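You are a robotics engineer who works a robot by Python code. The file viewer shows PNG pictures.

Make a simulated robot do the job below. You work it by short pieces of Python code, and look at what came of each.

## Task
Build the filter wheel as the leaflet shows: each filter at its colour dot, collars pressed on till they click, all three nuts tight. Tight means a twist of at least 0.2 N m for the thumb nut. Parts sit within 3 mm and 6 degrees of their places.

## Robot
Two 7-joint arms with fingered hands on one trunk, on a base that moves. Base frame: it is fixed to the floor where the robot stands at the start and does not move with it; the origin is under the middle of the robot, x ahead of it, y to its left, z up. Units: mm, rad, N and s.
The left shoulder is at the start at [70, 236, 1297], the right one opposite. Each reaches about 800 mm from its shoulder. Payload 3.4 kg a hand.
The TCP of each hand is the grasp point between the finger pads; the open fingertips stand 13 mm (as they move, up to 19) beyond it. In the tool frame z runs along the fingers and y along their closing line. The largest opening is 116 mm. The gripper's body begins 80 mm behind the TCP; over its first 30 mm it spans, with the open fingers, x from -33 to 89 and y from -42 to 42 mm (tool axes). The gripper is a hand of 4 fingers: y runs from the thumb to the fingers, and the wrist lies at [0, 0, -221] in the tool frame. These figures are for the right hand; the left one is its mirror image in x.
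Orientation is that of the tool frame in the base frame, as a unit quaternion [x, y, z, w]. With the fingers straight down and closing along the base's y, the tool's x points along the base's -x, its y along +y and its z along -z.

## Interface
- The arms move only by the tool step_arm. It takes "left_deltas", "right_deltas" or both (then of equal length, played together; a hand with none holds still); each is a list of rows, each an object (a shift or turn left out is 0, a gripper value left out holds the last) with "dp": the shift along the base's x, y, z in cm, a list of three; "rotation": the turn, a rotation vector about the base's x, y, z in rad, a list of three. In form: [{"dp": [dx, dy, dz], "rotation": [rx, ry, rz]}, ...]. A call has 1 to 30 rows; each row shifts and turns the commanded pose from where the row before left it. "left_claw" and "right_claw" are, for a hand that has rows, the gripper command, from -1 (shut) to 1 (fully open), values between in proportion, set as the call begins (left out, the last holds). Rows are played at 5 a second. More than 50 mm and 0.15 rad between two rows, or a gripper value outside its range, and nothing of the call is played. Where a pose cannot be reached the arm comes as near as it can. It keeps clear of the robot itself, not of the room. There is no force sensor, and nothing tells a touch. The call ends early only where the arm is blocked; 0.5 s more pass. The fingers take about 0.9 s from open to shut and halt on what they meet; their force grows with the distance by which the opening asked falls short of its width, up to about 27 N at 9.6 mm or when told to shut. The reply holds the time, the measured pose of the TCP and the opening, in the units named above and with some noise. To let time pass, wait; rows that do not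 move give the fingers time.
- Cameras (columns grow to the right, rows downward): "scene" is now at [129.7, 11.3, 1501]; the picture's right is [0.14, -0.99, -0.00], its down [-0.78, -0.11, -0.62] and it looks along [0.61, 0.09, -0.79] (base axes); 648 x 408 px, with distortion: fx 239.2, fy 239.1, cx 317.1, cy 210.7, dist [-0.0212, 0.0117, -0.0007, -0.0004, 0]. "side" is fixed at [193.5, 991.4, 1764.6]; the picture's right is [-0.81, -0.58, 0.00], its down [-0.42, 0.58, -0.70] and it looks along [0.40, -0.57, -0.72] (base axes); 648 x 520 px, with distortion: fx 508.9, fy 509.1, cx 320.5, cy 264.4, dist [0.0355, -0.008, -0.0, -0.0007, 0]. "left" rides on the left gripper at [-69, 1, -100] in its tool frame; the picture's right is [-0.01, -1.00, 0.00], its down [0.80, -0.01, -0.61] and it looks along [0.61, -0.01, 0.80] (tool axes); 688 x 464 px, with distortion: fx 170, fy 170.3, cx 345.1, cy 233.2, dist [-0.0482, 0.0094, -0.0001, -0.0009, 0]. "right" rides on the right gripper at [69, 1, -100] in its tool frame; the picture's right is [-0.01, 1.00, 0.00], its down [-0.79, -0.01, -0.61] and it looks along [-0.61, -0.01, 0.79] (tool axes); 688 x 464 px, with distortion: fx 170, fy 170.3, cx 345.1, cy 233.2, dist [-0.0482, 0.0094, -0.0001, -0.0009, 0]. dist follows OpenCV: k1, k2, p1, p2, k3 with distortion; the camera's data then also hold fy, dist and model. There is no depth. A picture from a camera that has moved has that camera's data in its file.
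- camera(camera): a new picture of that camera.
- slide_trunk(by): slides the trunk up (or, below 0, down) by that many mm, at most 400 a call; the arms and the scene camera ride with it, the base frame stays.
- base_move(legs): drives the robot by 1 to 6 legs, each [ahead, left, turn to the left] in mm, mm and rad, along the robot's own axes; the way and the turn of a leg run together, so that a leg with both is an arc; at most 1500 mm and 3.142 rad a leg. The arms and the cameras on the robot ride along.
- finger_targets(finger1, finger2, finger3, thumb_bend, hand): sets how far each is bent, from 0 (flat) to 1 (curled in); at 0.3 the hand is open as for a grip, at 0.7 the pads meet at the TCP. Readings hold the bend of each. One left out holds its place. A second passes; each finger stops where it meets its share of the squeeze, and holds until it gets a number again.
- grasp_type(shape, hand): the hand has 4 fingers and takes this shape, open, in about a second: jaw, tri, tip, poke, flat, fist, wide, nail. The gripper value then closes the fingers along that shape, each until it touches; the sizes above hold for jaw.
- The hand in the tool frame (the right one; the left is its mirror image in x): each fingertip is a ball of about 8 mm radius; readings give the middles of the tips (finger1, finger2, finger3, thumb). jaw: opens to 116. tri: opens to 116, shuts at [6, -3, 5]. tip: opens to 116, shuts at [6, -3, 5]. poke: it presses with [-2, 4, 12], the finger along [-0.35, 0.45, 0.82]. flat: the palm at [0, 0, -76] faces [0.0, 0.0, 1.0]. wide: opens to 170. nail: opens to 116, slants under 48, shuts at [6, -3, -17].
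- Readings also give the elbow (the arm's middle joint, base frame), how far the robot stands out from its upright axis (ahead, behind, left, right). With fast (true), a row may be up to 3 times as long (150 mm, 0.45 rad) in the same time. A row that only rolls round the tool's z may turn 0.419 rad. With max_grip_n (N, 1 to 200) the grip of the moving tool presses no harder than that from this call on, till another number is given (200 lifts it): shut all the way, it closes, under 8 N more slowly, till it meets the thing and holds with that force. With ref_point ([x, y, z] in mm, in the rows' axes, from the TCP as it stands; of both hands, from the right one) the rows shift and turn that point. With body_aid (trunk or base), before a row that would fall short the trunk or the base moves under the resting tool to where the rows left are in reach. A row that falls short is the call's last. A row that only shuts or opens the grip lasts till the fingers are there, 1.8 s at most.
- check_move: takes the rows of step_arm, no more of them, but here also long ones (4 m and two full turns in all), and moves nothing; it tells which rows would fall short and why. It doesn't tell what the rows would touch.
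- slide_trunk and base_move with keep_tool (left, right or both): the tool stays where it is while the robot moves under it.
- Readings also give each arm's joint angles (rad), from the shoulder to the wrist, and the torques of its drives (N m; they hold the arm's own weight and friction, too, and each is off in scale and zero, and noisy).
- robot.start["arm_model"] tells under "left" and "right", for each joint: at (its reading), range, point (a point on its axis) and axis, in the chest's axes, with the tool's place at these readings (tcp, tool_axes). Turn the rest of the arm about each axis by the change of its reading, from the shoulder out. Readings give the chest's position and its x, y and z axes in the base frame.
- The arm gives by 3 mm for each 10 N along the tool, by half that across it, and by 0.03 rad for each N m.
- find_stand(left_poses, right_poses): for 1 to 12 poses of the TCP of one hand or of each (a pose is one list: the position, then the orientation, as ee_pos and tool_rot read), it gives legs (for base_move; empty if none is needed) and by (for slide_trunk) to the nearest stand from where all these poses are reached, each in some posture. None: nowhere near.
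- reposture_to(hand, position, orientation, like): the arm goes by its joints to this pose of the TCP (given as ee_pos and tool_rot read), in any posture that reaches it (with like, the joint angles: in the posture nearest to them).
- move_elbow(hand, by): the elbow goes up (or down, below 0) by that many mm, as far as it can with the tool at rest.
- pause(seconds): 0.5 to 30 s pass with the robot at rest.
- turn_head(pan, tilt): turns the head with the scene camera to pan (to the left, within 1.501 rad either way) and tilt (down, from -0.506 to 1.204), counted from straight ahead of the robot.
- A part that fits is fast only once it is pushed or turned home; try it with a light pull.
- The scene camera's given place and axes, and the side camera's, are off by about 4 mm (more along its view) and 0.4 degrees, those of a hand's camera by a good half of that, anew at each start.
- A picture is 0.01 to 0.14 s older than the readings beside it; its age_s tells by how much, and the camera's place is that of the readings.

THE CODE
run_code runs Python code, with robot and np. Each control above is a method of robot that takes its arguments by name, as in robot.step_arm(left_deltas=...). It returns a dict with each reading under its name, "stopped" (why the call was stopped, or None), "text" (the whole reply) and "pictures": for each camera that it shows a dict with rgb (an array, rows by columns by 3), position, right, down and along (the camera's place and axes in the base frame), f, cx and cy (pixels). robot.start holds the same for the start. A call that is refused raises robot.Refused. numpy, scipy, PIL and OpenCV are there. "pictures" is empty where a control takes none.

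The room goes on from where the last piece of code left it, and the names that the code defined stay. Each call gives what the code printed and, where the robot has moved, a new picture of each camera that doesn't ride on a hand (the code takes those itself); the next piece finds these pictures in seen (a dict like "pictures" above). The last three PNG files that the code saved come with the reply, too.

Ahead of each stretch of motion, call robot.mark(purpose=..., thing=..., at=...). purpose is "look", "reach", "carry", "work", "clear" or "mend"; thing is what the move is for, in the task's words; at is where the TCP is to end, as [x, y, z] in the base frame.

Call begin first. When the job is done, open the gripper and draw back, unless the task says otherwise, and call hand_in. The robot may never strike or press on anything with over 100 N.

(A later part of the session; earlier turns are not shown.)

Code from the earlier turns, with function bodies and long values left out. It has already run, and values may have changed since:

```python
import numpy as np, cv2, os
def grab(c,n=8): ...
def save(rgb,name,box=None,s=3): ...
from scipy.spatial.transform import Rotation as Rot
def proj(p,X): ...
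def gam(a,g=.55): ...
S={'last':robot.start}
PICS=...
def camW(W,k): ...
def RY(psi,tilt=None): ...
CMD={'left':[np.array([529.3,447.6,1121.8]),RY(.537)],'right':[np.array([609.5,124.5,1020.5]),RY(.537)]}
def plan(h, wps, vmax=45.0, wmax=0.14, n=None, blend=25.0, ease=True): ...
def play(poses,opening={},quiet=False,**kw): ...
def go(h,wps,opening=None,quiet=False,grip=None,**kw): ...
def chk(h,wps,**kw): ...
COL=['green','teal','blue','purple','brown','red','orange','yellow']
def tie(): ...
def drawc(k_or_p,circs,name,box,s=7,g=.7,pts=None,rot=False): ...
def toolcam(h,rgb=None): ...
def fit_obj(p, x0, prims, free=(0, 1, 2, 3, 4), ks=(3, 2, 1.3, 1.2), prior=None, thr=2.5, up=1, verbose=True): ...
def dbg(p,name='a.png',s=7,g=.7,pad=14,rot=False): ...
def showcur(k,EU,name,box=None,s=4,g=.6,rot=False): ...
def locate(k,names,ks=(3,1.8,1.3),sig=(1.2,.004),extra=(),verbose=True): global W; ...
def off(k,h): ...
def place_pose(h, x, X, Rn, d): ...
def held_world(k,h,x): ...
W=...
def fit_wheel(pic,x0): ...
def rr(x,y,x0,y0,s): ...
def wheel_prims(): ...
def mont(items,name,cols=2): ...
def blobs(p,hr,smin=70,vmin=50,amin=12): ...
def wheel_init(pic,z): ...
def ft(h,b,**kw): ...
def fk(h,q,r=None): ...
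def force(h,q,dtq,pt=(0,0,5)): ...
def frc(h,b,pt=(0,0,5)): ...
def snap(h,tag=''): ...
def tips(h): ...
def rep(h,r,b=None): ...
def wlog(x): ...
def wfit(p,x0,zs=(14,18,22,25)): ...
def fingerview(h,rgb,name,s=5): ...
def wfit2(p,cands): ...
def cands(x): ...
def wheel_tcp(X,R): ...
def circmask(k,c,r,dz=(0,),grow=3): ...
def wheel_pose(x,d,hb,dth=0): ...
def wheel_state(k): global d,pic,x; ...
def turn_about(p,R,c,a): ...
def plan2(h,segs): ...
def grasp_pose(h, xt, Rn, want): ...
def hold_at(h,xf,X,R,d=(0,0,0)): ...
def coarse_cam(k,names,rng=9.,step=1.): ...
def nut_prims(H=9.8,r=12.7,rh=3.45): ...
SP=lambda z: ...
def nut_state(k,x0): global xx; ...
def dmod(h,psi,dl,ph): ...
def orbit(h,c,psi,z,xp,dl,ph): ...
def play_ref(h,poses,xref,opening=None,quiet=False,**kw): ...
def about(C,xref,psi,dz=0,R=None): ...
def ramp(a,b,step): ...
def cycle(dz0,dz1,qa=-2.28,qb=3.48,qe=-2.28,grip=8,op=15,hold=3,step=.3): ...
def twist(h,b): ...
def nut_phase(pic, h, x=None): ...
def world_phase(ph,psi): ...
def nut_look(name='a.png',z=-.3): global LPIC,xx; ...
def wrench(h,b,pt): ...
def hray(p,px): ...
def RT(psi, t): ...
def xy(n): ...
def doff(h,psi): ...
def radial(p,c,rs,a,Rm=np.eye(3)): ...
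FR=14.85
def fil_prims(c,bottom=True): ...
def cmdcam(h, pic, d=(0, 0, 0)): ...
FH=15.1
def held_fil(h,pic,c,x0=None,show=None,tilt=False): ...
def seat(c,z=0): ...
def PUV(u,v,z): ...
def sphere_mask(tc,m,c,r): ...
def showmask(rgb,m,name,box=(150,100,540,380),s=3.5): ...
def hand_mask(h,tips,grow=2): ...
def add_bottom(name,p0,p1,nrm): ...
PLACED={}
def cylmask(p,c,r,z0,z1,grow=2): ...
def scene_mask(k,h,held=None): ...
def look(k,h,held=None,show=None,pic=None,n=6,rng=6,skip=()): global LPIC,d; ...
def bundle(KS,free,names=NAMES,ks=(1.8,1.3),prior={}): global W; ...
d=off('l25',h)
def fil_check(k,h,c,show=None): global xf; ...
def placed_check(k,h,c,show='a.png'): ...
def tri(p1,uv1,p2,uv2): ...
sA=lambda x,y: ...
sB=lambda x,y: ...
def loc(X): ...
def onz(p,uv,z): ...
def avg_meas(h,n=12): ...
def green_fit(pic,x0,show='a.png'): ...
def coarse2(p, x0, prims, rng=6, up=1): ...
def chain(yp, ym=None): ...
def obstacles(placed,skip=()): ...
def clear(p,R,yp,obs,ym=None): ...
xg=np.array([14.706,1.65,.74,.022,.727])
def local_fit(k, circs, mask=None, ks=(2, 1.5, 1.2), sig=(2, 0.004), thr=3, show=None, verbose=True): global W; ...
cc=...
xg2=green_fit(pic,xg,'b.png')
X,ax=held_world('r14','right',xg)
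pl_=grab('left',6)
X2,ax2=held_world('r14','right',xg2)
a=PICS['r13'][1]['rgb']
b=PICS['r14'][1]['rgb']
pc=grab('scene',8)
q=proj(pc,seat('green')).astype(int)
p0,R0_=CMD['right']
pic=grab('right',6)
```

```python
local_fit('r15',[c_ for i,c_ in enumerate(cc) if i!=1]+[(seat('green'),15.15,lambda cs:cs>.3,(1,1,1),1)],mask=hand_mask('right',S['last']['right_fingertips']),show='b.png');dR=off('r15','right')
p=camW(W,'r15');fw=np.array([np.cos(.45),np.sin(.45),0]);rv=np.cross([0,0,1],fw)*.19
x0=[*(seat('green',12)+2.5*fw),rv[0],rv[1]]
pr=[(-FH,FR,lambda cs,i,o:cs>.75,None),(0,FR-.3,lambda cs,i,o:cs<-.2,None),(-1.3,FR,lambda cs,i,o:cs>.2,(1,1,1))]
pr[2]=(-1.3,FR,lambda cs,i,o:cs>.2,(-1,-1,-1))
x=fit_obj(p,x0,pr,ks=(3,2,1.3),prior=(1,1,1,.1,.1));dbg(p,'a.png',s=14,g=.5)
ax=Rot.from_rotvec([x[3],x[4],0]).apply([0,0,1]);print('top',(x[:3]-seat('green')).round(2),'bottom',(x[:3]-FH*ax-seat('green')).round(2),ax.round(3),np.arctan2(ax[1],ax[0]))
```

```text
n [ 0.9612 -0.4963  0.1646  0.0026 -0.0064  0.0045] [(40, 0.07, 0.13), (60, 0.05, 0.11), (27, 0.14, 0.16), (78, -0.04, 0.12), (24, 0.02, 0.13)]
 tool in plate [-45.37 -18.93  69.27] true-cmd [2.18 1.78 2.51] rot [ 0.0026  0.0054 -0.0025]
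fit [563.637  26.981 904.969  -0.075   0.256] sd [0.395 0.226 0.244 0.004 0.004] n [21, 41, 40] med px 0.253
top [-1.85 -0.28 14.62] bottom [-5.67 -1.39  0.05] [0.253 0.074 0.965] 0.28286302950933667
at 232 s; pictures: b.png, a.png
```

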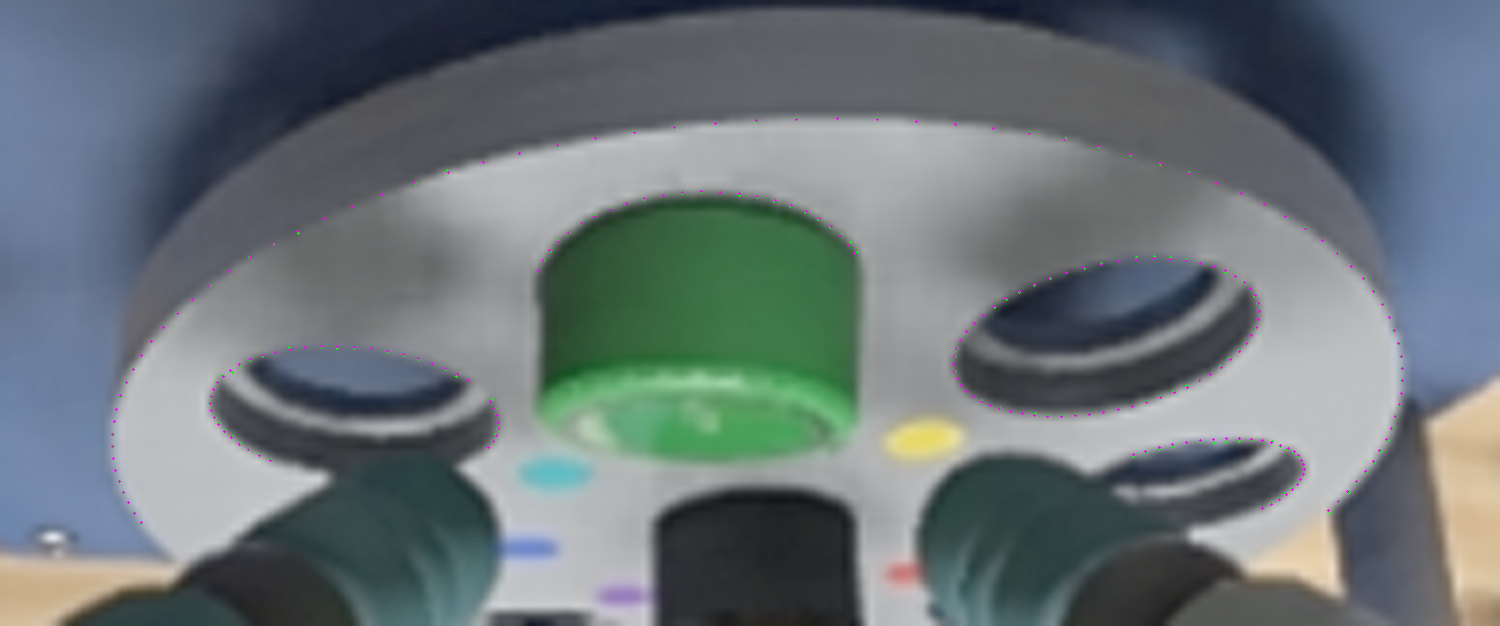

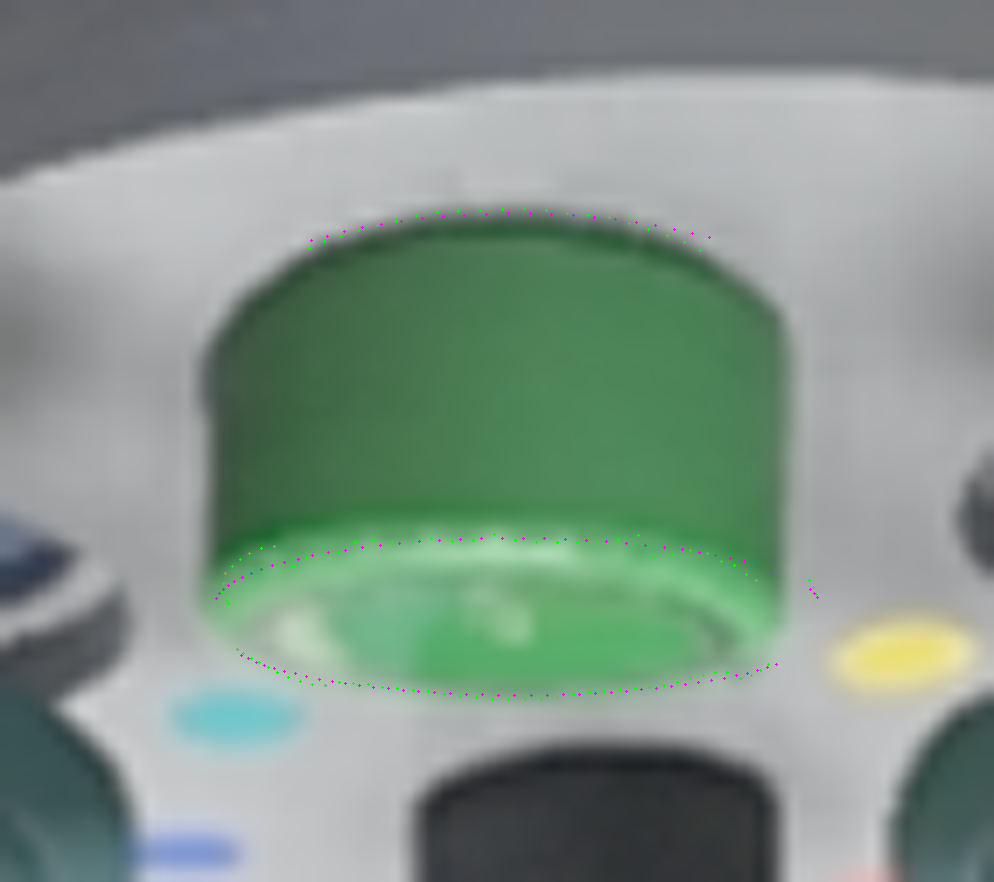

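```python
Rc=CMD['right'][1];tip=Rc.apply([18.8,0,4.5])
P=lambda f,z:seat('green',z)+f*fw-tip-dR
print(CMD['right'][0],P(-6,27),P(-7.5,16))
robot.mark(purpose='mend',thing='green filter',at=P(-7.5,16).tolist())
b=np.array(S['last']['right_joint torques'])
ps=[(P(-5,28),Rc),(P(-5.5,27),Rc),(P(-6,24),Rc),(P(-6,21),Rc),(P(-6.3,19),Rc),(P(-7,17.2),Rc),(P(-7.5,16),Rc)]
r=play({'right':ps},{'right':0},max_grip_n=5);rep('right',r,b)
pic=grab('right',6);save(gam(pic['rgb'],.5),'a.png',box=(285,135,405,235),s=11)
```

```text
[570.01754284  28.11406419 929.50802809] [568.06143303  27.277422   930.68933506] [566.71076238  26.6249737  919.68933506]
right t 234.1 pos [567.   28.5 922.3] err [0.3 1.9 2.6] rerr [0.001 0.    0.003] yaw 0.456 open 7.3 
  q [0.915, 1.342, -1.264, 2.239, 1.073, -0.684, -1.265] tq [4.54, 4.39, 3.82, 0.62, 0.07, -0.22, -0.12] 
  elbow [182.6, -201.0, 1151.4] tips [[19.2, 12.6, 3.2], [-19.5, 8.3, 3.6], [-19.1, -6.9, 4.2], [18.0, -11.1, 3.2]] [0.66, 0.7, 0.71, 0.67]
t 234.1 open 7.3 tips [[19.2, 12.6, 3.2], [-19.5, 8.3, 3.6], [-19.1, -6.9, 4.2], [18.0, -11.1, 3.2]] [0.66, 0.7, 0.71, 0.67] [-3.6  0.3 -3.8]
at 234 s; pictures: scene, side, a.png
```

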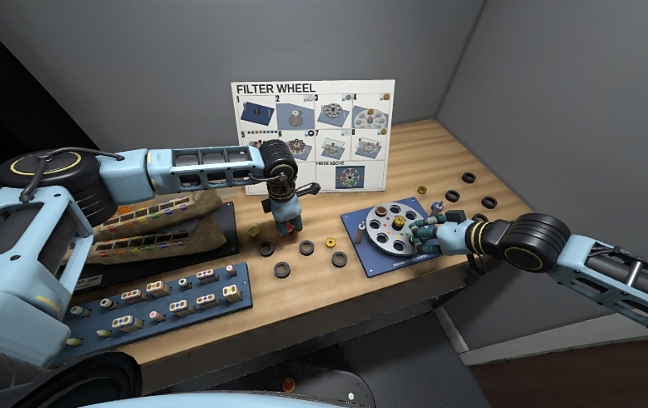

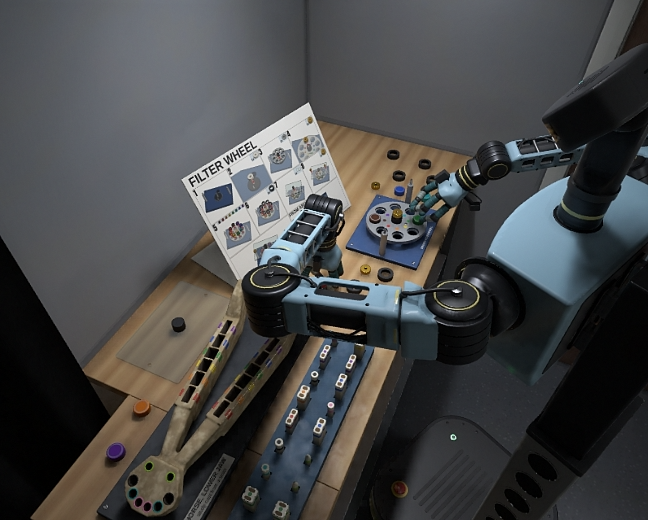

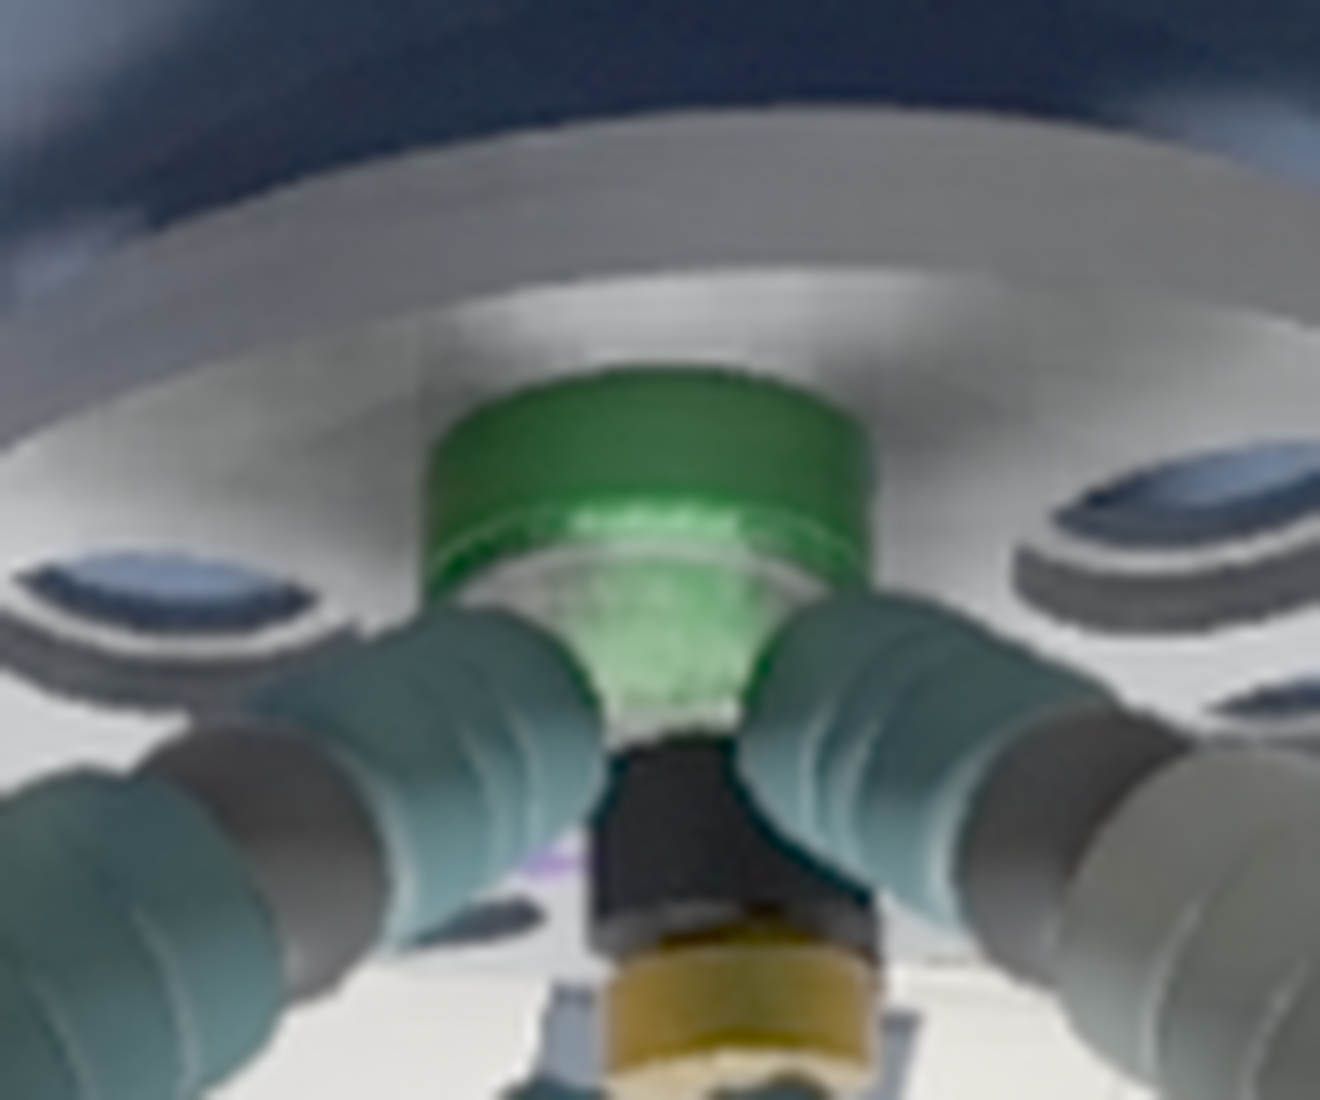

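```python
def clear(p,R,yp,obs,ym=None,h=None):
    s=chain(yp,ym)
    if h:
        sg=1 if h=='right' else -1
        s=np.r_[s,[[sg*x,0,-102,21] for x in(35,50,68)],[[a,b,-98,20] for a in(15,-15) for b in(24,0,-24)]]
    X=p+R.apply(s[:,:3]);res={}
    for n,(c,r_,zt) in obs.items():
        dr=np.linalg.norm(X[:,:2]-c[:2],axis=1)-r_;dz=X[:,2]-zt
        dd=np.where((dr>0)&(dz>0),np.hypot(dr,dz),np.maximum(dr,dz))-s[:,3];res[n]=dd.min()
    n=min(res,key=res.get);return round(float(res[n]),1),n
def pathclear(h,ps,yp,obs,d=(0,0,0),ym=None,skip0=0):
    q=[CMD[h]]+list(ps);out=[]
    for a,b in zip(q[:-1],q[1:]):
        out.append(min(clear(a[0]+(b[0]-a[0])*f+d,Rot.from_rotvec((b[1]*a[1].inv()).as_rotvec()*f)*a[1],yp,obs,ym,h) for f in(.33,.67,1)))
    return out
h='right';p0,Rc=CMD[h];T=xy('teal')-dR+[0,0,16.3]
print([(ps_,clear(T+dR,RY(ps_),22,obstacles(PLACED),h=h)) for ps_ in(-1.5,-1.35,-1.2,-1.05,-.9)])
wp=[(p0+[-2,-1,22],Rc),(PUV(548,-125,975),RT(-.25,.4)),(T+[-8,4,112],RT(-.95,.06)),(T+[0,0,50],RY(-1.2))]
ps=plan(h,wp);print(pathclear(h,ps,22,obstacles(PLACED),dR));chk(h,wp)
```

```text
[(-1.5, (7.6, 'studR')), (-1.35, (16.4, 'studR')), (-1.2, (15.1, 'postR')), (-1.05, (8.4, 'postR')), (-0.9, (2.8, 'postR'))]
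[(6.0, 'green'), (20.0, 'green'), (30.2, 'green'), (36.8, 'green'), (43.5, 'green'), (46.8, 'studR'), (48.7, 'studR'), (34.8, 'studR'), (24.9, 'studR'), (23.9, 'studR'), (29.2, 'studR'), (30.0, 'studR'), (20.4, 'studR'), (17.5, 'studR'), (17.6, 'postR')]
every row is in reach
right fingertips at the last pose, as now bent (base frame): [[613.0, -90.0, 912.0], [621.0, -128.0, 912.0], [609.0, -132.0, 912.0], [593.0, -99.0, 913.0]]
at 234 s; pictures: scene, side
```

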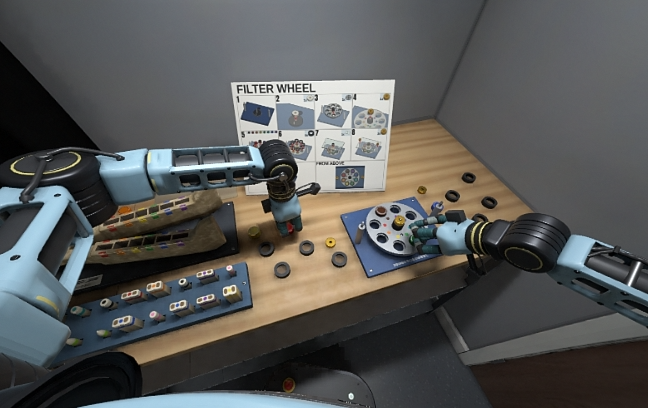

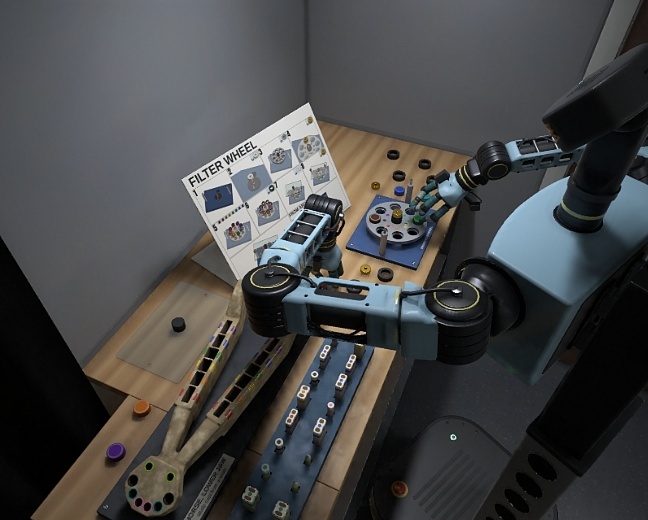

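```python
wp=[(p0+[-2,-1,22],Rc),(PUV(548,-125,975),RT(-.25,.4)),(T+[-8,4,112],RT(-1.0,.06)),(T+[0,0,50],RY(-1.27))]
robot.mark(purpose='reach',thing='teal filter',at=T.tolist())
go('right',wp,28)
def rad(c): return np.arctan2(*(seat(c)-SP(0))[1::-1])
h='left';pl_=grab('left',6);xr=held_fil('left',pl_,'red',tilt=False,show='c.png')
dL=np.array([2.5,.8,-.6]);psi=rad('red')-np.pi+.03
tg,Rt=place_pose(h,[*xr[:3],0,0],seat('red',FH+5),RY(psi),dL);p0,Rc=CMD[h]
wp=[(p0+[0,0,35],Rc),(PUV(690,40,950),RY(-1.65)),(tg+[12,-3,30],Rt),(tg+[0,0,14],Rt),(tg,Rt)]
ps=plan2(h,[([(p0+[0,0,8],Rc)],dict(vmax=8,ease=False)),(wp,dict(vmax=38,blend=15))]);print(pathclear(h,ps,9,obstacles(PLACED),dL))
```

```text
right t 238.0 pos [ 608.7 -111.8  917. ] err [-0.6  1.1  1.1] rerr [ 0.002 -0.004 -0.004] yaw -1.274 open 26.9 
  q [1.164, 0.876, -1.155, 1.443, 1.302, -1.625, -0.04] tq [10.61, 2.01, 6.13, 1.3, -0.02, 0.14, -0.1] 
  elbow [308.9, -162.6, 1129.5] tips [[18.9, 21.9, 5.0], [-19.7, 22.2, 4.6], [-19.3, -22.5, 5.2], [18.3, -21.6, 5.4]] [0.6, 0.6, 0.61, 0.6]
fit [ 0.286 -2.286  1.441  0.     0.   ] sd [0.243 0.045 0.369] n [62, 38] med px 0.228
[(117.4, 'postL'), (119.7, 'studL'), (109.2, 'studL'), (82.0, 'postL'), (56.9, 'studL'), (36.7, 'studL'), (31.5, 'studL'), (24.5, 'studL'), (16.3, 'studL'), (10.1, 'studL'), (7.5, 'postL')]
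at 238 s; pictures: scene, side, c.png
```

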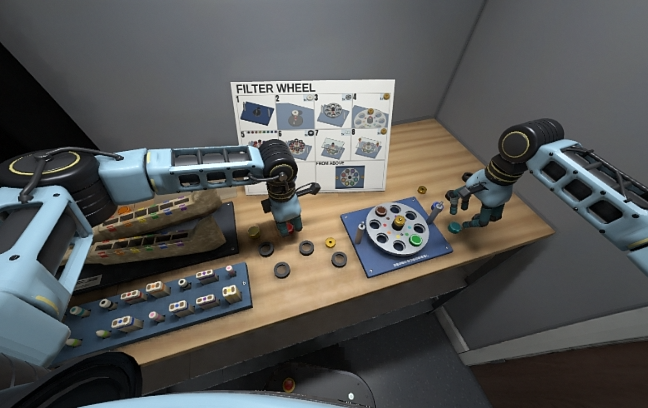

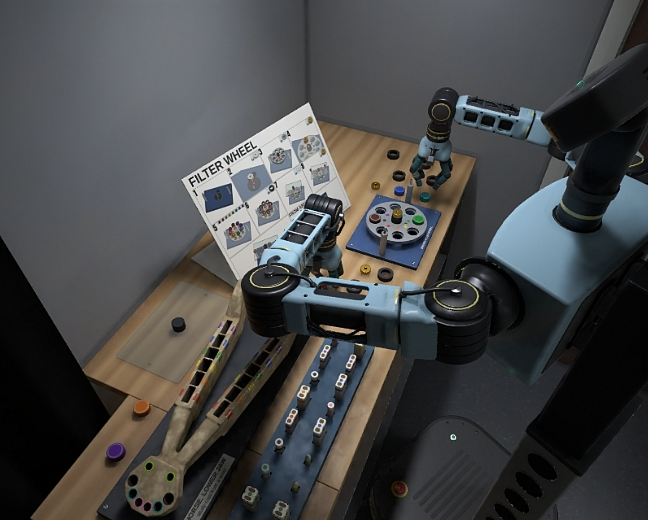

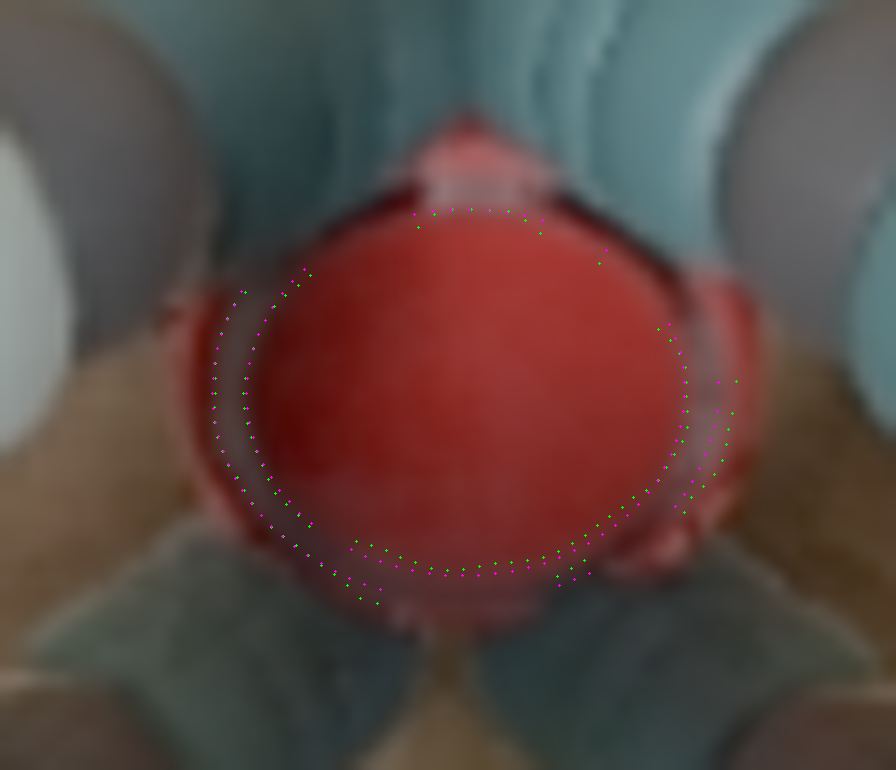

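```python
pr_=grab('right',6);p=cmdcam('right',pr_)
def bench_fil(p,c,x0=None,show=None,dz=0,rng=8):
    x0=[*(xy(c)+[0,0,FH-dz]),0,0] if x0 is None else x0
    x=fit_obj(p,coarse2(p,x0,fil_prims(c),rng),fil_prims(c),free=(0,1),ks=(1.5,1.2))
    if show: dbg(p,show,s=12)
    return x
xt=bench_fil(p,'teal',show='a.png',dz=2.);print(xt[:3]-CMD['right'][0])
save(gam(pr_['rgb'],.7),'b.png',s=2)
```

```text
fit [ 609.383 -110.821  865.216    0.       0.   ] sd [0.041 0.039] n [58, 67, 24] med px 0.132
[  0.04537383   2.07380503 -50.694484  ]
at 238 s; pictures: a.png, b.png
```

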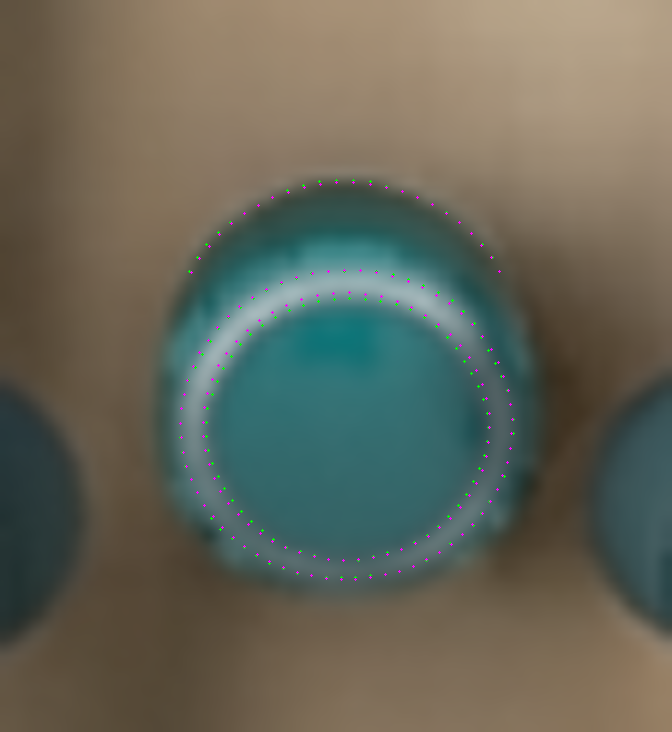

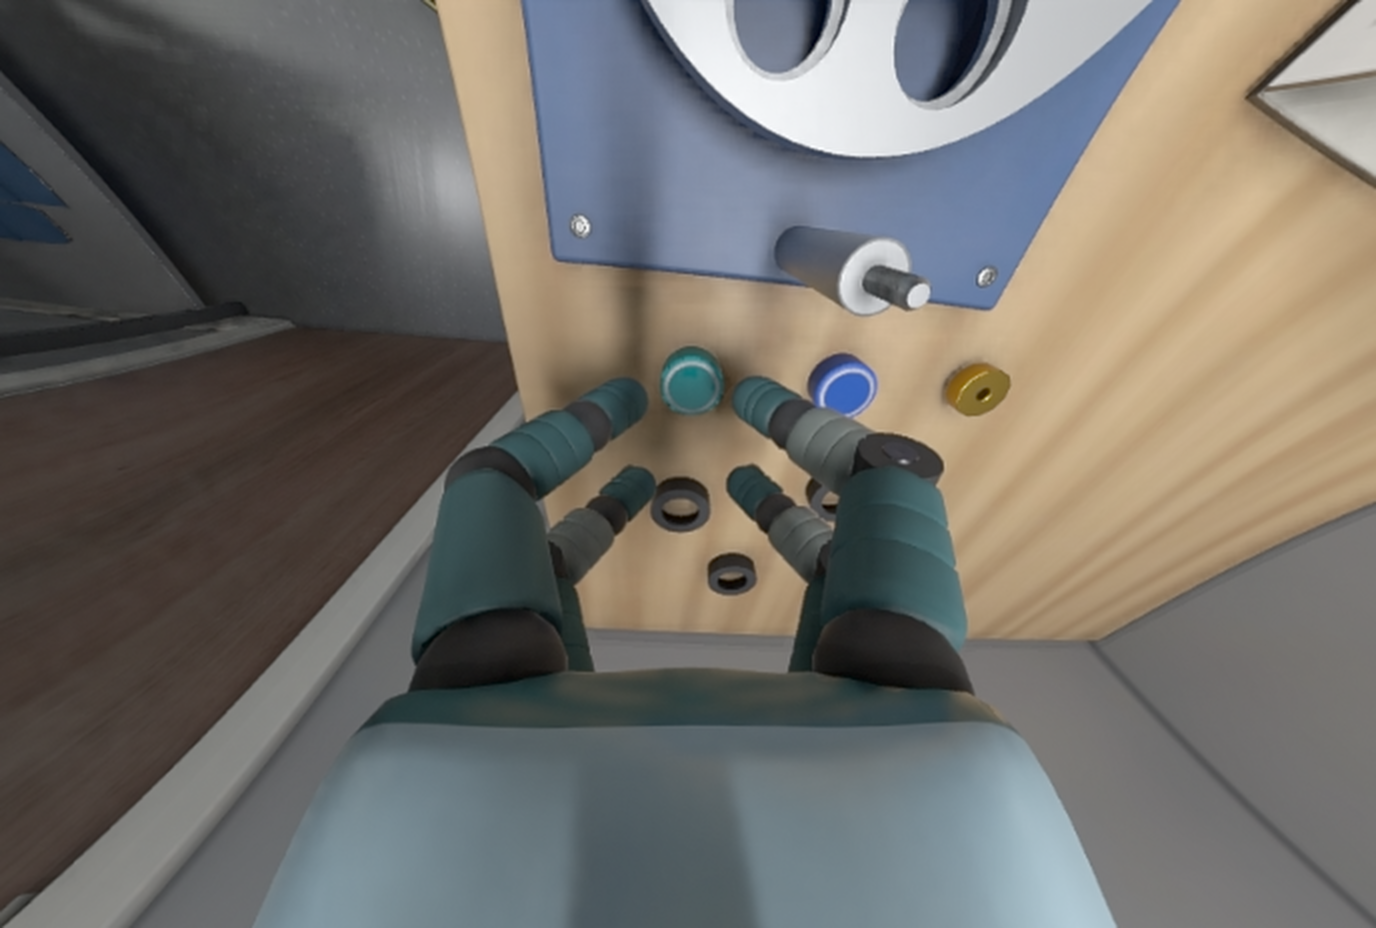

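```python
Sl=S['last'];E=look('r16','right',None,pic=pr_,rng=4);dRv=d.copy()
pw=camW(W,'r16');xt=bench_fil(pw,'teal');xb=bench_fil(pw,'blue');print(xt[:3],xb[:3])
W['blue_x'],W['blue_y']=xb[:2]
h='left';tg,Rt=place_pose(h,[-.5,-2,.2,0,0],seat('red',FH+5),RY(psi),dL);p0,Rc=CMD[h]
wp=[(p0+[0,0,35],Rc),(PUV(690,40,950),RY(-1.65)),(tg+[12,-3,30],Rt),(tg+[0,0,14],Rt),(tg,Rt)]
ps=plan2(h,[([(p0+[0,0,8],Rc)],dict(vmax=8,ease=False)),(wp,dict(vmax=38,blend=15))])
pr=plan('right',[(np.array([xt[0],xt[1],W['zt']+FH+.6])-dRv,None)],vmax=12)
robot.mark(purpose='carry',thing='red filter',at=tg.tolist())
r=play({'left':ps,'right':pr})
pic=grab('left',6);save(gam(pic['rgb'],.7),'b.png',s=2)
```

```text
r16 n [-1.0914  0.1691 -0.2327  0.0006  0.0026  0.004 ] sd [0.069  0.0768 0.0903 0.0007 0.0006 0.0004] pts 195 rms 0.204
 tool in plate [ -35.66 -166.55   56.07] true-cmd [ 1.25 -0.09  2.91] rot [ 0.0043 -0.0061 -0.0021]
fit [ 611.096 -111.053  867.216    0.       0.   ] sd [0.042 0.045] n [57, 65, 24] med px 0.152
fit [684.082 -92.524 867.216   0.      0.   ] sd [0.041 0.047] n [49, 55, 22] med px 0.105
[ 611.09623236 -111.05260111  867.21564093] [684.08162418 -92.52442258 867.21564093]
left t 241.0 pos [623.2 107.8 909.4] err [-0.2 -2.7 -1.9] rerr [-0.002 -0.004  0.006] yaw -1.758 open 1.9 
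  q [1.456, -0.133, -1.625, 0.977, -1.651, 1.471, -1.969] tq [14.0, -1.3, 4.34, 0.21, 0.04, -0.15, -0.02] 
  elbow [531.9, 399.7, 1162.6] tips [[-18.8, 6.3, 3.6], [19.1, 8.1, 3.3], [18.5, -8.7, 4.3], [-19.0, -6.0, 4.3]] [0.71, 0.7, 0.7, 0.71]
right t 241.0 pos [ 609.6 -111.   866.5] err [-0.2 -0.   1.6] rerr [ 0.001 -0.006 -0.004] yaw -1.274 open 26.9 
  q [1.082, 0.841, -1.18, 1.388, 1.253, -1.52, -0.056] tq [10.9, 2.28, 5.9, 1.06, 0.05, 0.05, -0.12] 
  elbow [302.5, -154.4, 1110.7] tips [[18.9, 21.9, 5.0], [-19.7, 22.2, 4.6], [-19.3, -22.5, 5.2], [18.3, -21.6, 5.4]] [0.6, 0.6, 0.61, 0.6]
at 241 s; pictures: scene, side, b.png
```

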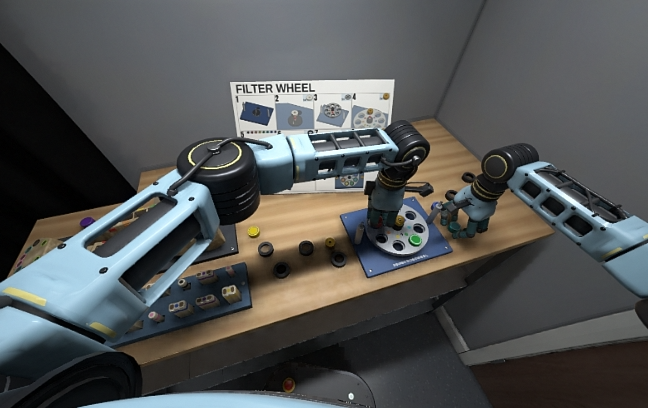

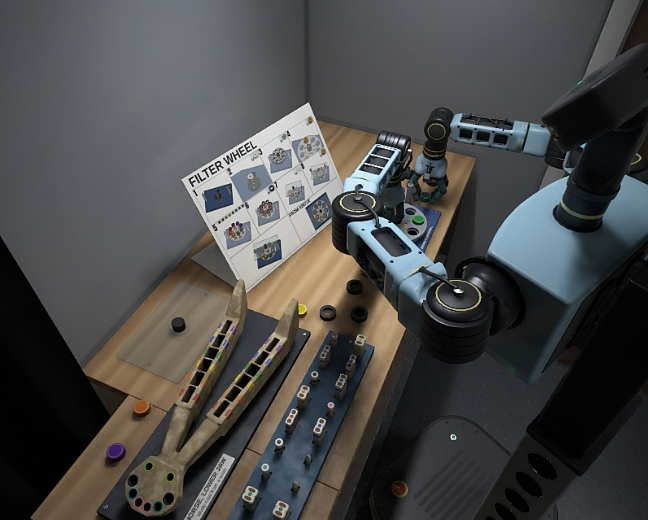

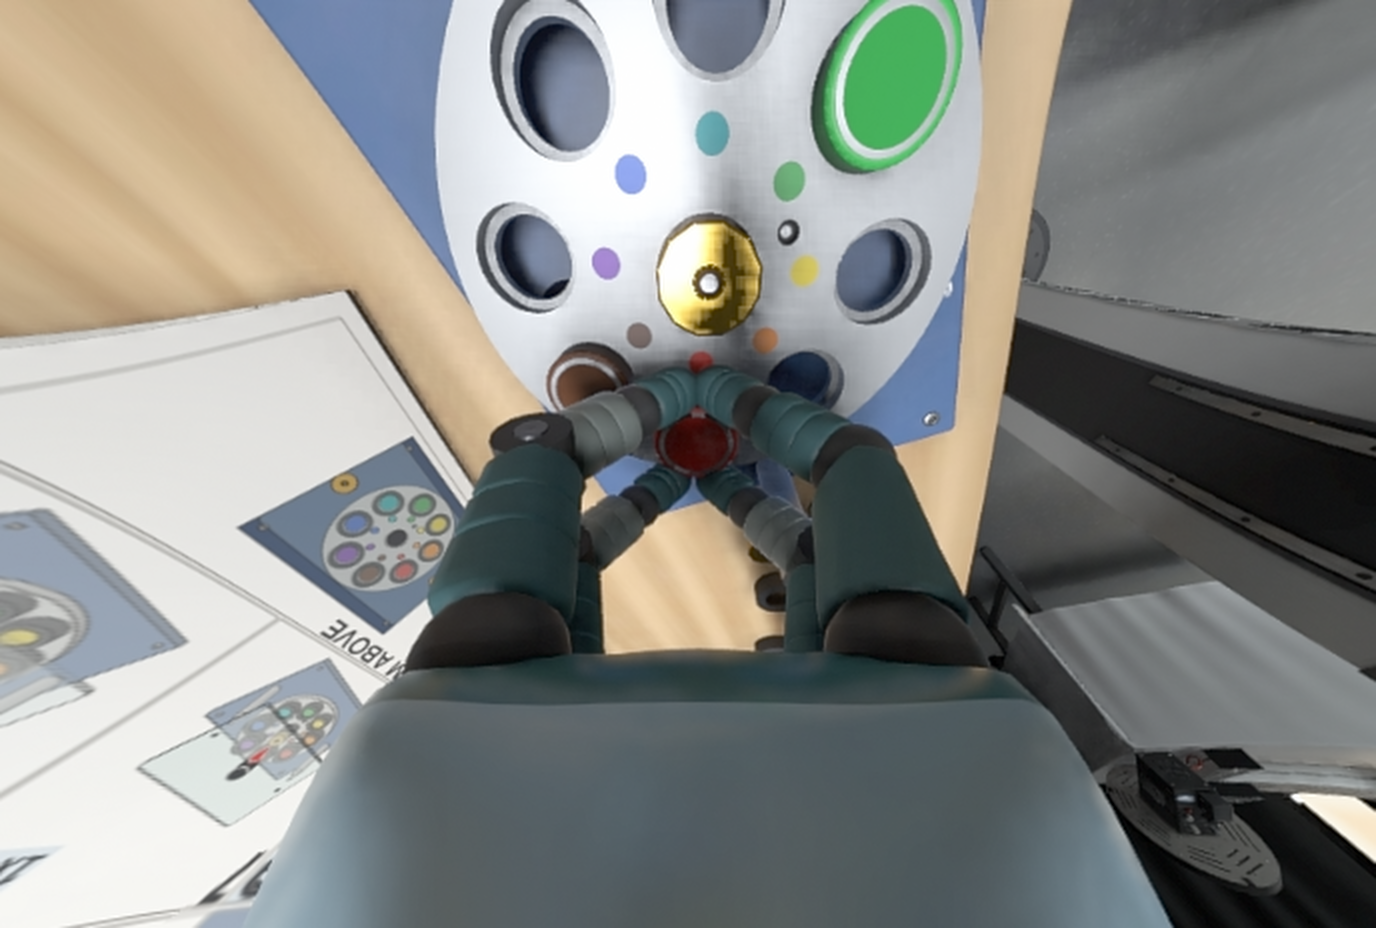

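```python
pic=grab('left',12)
def held2(h,pic,c,x0,pr=(.4,3,.8,.03,.03),show='a.png'):
    tc=toolcam(h,pic['rgb']);P_=fil_prims(c,False)
    x=fit_obj(tc,x0,P_,up=-1,ks=(2,1.3,1.1),prior=np.array(pr)/3,thr=1.5)
    if show: dbg(tc,show,s=14,g=.5)
    return x
xf=held2('left',pic,'red',[-.55,-2,.3,0,0])
def wlook(k,h,held,pic,skip=(),show=None,rng=5):
    look(k,h,held,pic=pic,skip=skip,rng=rng)
    names=['rim','pinhole']+[f'seat_{c}' for c in COL if c not in PLACED and c not in skip]+[f'dot_{c}' for c in COL]
    E=locate(k,names,ks=(1.5,1.2),sig=(2,.006))
    if show: showcur(k,E,show,s=3.5)
    return off(k,h)
dL=wlook('l28','left',(xf,FR,FH),pic,('red',),'b.png')
X,ax=held_world('l28','left',xf);print('bottom',(X-ax*FH-seat('red')).round(2),ax.round(3))
p=camW(W,'l28');x=fit_obj(p,[*seat('green',9.4),0,0],fil_prims('green',False),ks=(2,1.3),prior=(1,1,2,.1,.1));print(x[:3]-seat('green'))
```

```text
fit [-0.769 -2.142 -0.162 -0.006 -0.003] sd [0.189 0.036 0.271 0.008 0.008] n [71, 56] med px 0.156
l28 n [ 0.286   0.2021 -0.7009 -0.0012 -0.0022  0.0046] sd [0.0716 0.0998 0.0693 0.0009 0.0005 0.0004] pts 374 rms 0.169
 tool in plate [23.2  47.73 47.83] true-cmd [ 3.01 -1.81 -0.67] rot [ 0.0007 -0.0047 -0.0014]
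l28 n [ 0.2306  0.3062 -0.5592  0.0003 -0.0032  0.0066] sd [0.1157 0.1553 0.1135 0.0015 0.0007 0.0007] pts 302 rms 0.115
{'rim': (32, -0.03), 'pinhole': (18, -0.07), 'seat_blue': (15, 0.03), 'seat_purple': (27, 0.01), 'seat_orange': (6, 0.1), 'seat_yellow': (27, 0.06), 'dot_green': (27, -0.04), 'dot_teal': (30, -0.07), 'dot_blue': (28, 0.02), 'dot_purple': (23, -0.02), 'dot_brown': (19, -0.03), 'dot_red': (8, 0.08), 'dot_orange': (19, 0.05), 'dot_yellow': (23, 0.15)}
 tool in plate [23.35 47.69 47.69] true-cmd [ 3.17 -1.82 -0.82] rot [-0.0006 -0.0039 -0.0036]
bottom [ 0.62 -2.92  5.14] [-0.009  0.005  1.   ]
fit [564.345  27.174 899.165  -0.001   0.002] sd [0.064 0.023 0.154 0.005 0.005] n [70, 72] med px 0.046
[-1.13787441 -0.08911602  8.81474373]
at 241 s; pictures: a.png, b.png
```

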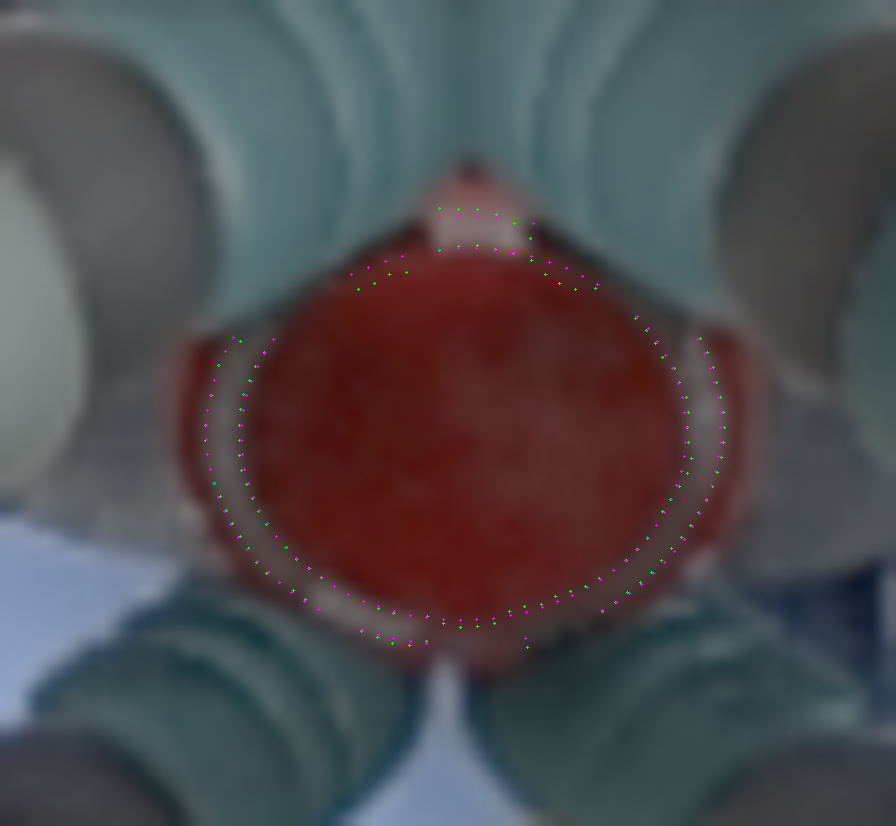

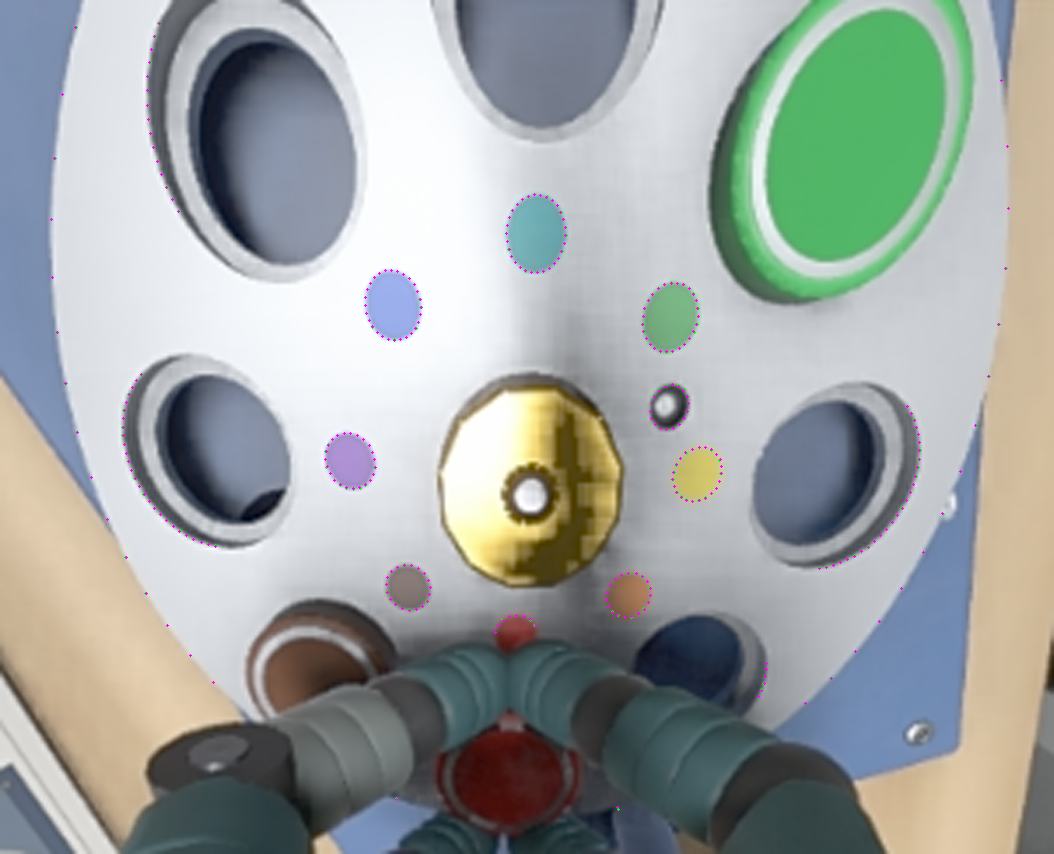

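```python
h='left';p0,Rc=CMD[h];o=X-ax*FH-seat('red')
r=play({h:[(p0-[o[0],o[1],1.2],Rc),(p0-[o[0],o[1],2.8],Rc),(p0-[o[0],o[1],3.7],Rc)],'right':[CMD['right']]*6},{'right':0},max_grip_n=5)
KN={'left':28,'right':16}
def key(h): KN[h]+=1;return h[0]+str(KN[h])
def fcheck(h,c,x0=None,pr=(.4,3,.8,.03,.03),show=None):
    global xf,dcur
    pic=grab(h,10);xf=held2(h,pic,c,xf if x0 is None else x0,pr,show);k=key(h);dcur=wlook(k,h,(xf,FR,FH),pic,(c,))
    X,ax=held_world(k,h,xf);o=X-ax*FH-seat(c);print('==>',c,'bottom',o.round(2),'top',(X-seat(c)).round(2));return o
o=fcheck('left','red')
```

```text
left t 243.2 pos [622.4 110.8 906.5] err [-0.4 -2.6 -1.1] rerr [-0.002 -0.004  0.003] yaw -1.761 open 1.9 
  q [1.45, -0.117, -1.628, 1.002, -1.655, 1.466, -1.96] tq [14.67, -0.57, 4.56, 0.3, 0.05, -0.04, -0.01] 
  elbow [534.8, 404.1, 1162.9] tips [[-18.8, 6.3, 3.6], [19.1, 8.1, 3.3], [18.5, -8.7, 4.3], [-19.0, -6.0, 4.3]] [0.71, 0.7, 0.7, 0.71]
right t 243.2 pos [ 609.6 -110.9  866.4] err [-0.2  0.1  1.5] rerr [-0.001 -0.004  0.   ] yaw -1.27 open 3.6 
  q [1.082, 0.841, -1.18, 1.388, 1.253, -1.52, -0.056] tq [10.94, 2.42, 6.09, 1.03, 0.05, 0.07, -0.13] 
  elbow [302.5, -154.4, 1110.7] tips [[18.9, 9.6, 4.7], [-18.9, 5.1, 2.8], [-18.5, -8.0, 4.0], [19.2, -5.7, 3.4]] [0.69, 0.72, 0.7, 0.74]
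fit [-0.987 -2.17  -0.361 -0.013 -0.009] sd [0.162 0.035 0.229 0.008 0.008] n [71, 49] med px 0.148
l29 n [-0.6624 -0.0889 -0.6735 -0.0015 -0.0038  0.0046] sd [0.0688 0.1038 0.0706 0.001  0.0004 0.0004] pts 376 rms 0.178
 tool in plate [22.53 50.95 44.38] true-cmd [ 2.34 -1.7  -0.42] rot [-0.     -0.0042 -0.0023]
l29 n [-0.7073 -0.1336 -0.6304 -0.0015 -0.0047  0.0064] sd [0.1046 0.1435 0.1056 0.0014 0.0006 0.0006] pts 312 rms 0.122
 tool in plate [22.67 50.89 44.32] true-cmd [ 2.49 -1.73 -0.48] rot [ 0.0001 -0.0039 -0.0044]
==> red bottom [-0.66 -0.23  1.98] top [-0.89 -0.06 17.08]
at 243 s; pictures: scene, side
```

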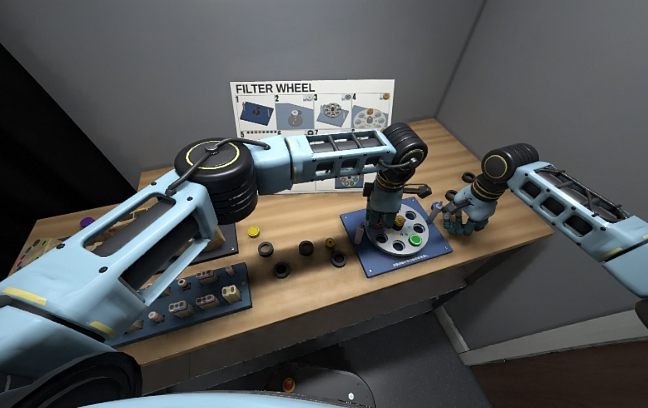

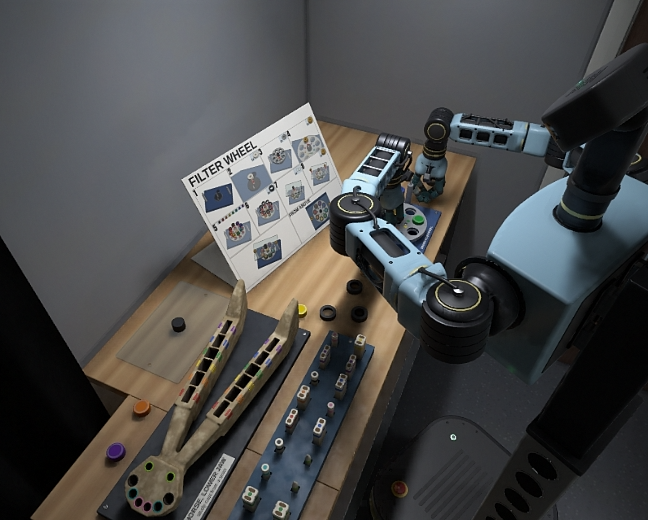

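```python
h='left';p0,Rc=CMD[h];b=np.array(S['last'][h+'_joint torques'])
r=play({h:[(p0+[.55,.1,-1.2],Rc),(p0+[.55,.1,-3],Rc),(p0+[.55,.1,-4.7],Rc)]},quiet=True);rep(h,r,b)
o=fcheck('left','red',show='a.png',pr=(.6,3,2,.1,.1))
```

```text
t 244.1 open 1.9 tips [[-18.8, 6.3, 3.6], [19.1, 8.1, 3.3], [18.5, -8.7, 4.3], [-19.0, -6.0, 4.3]] [0.71, 0.7, 0.7, 0.71] [ 0.7 -0.7 -1.8]
fit [-1.082 -2.174 -0.641 -0.003 -0.021] sd [0.142 0.034 0.212 0.008 0.009] n [69, 51] med px 0.113
l30 n [ 0.203  -0.162  -0.5173 -0.0015 -0.0057  0.0045] sd [0.0622 0.0926 0.0622 0.0009 0.0004 0.0004] pts 382 rms 0.165
 tool in plate [23.94 50.95 40.05] true-cmd [ 3.17 -1.52 -0.05] rot [ 0.0007 -0.0031 -0.0013]
l30 n [ 0.169  -0.1908 -0.4863 -0.0014 -0.0065  0.006 ] sd [0.0958 0.1458 0.1049 0.0015 0.0006 0.0006] pts 315 rms 0.123
 tool in plate [24.05 50.9  40.01] true-cmd [ 3.29 -1.55 -0.1 ] rot [ 0.0008 -0.0029 -0.003 ]
==> red bottom [ 0.46 -0.17 -2.05] top [ 0.44  0.14 13.04]
at 244 s; pictures: scene, side, a.png
```

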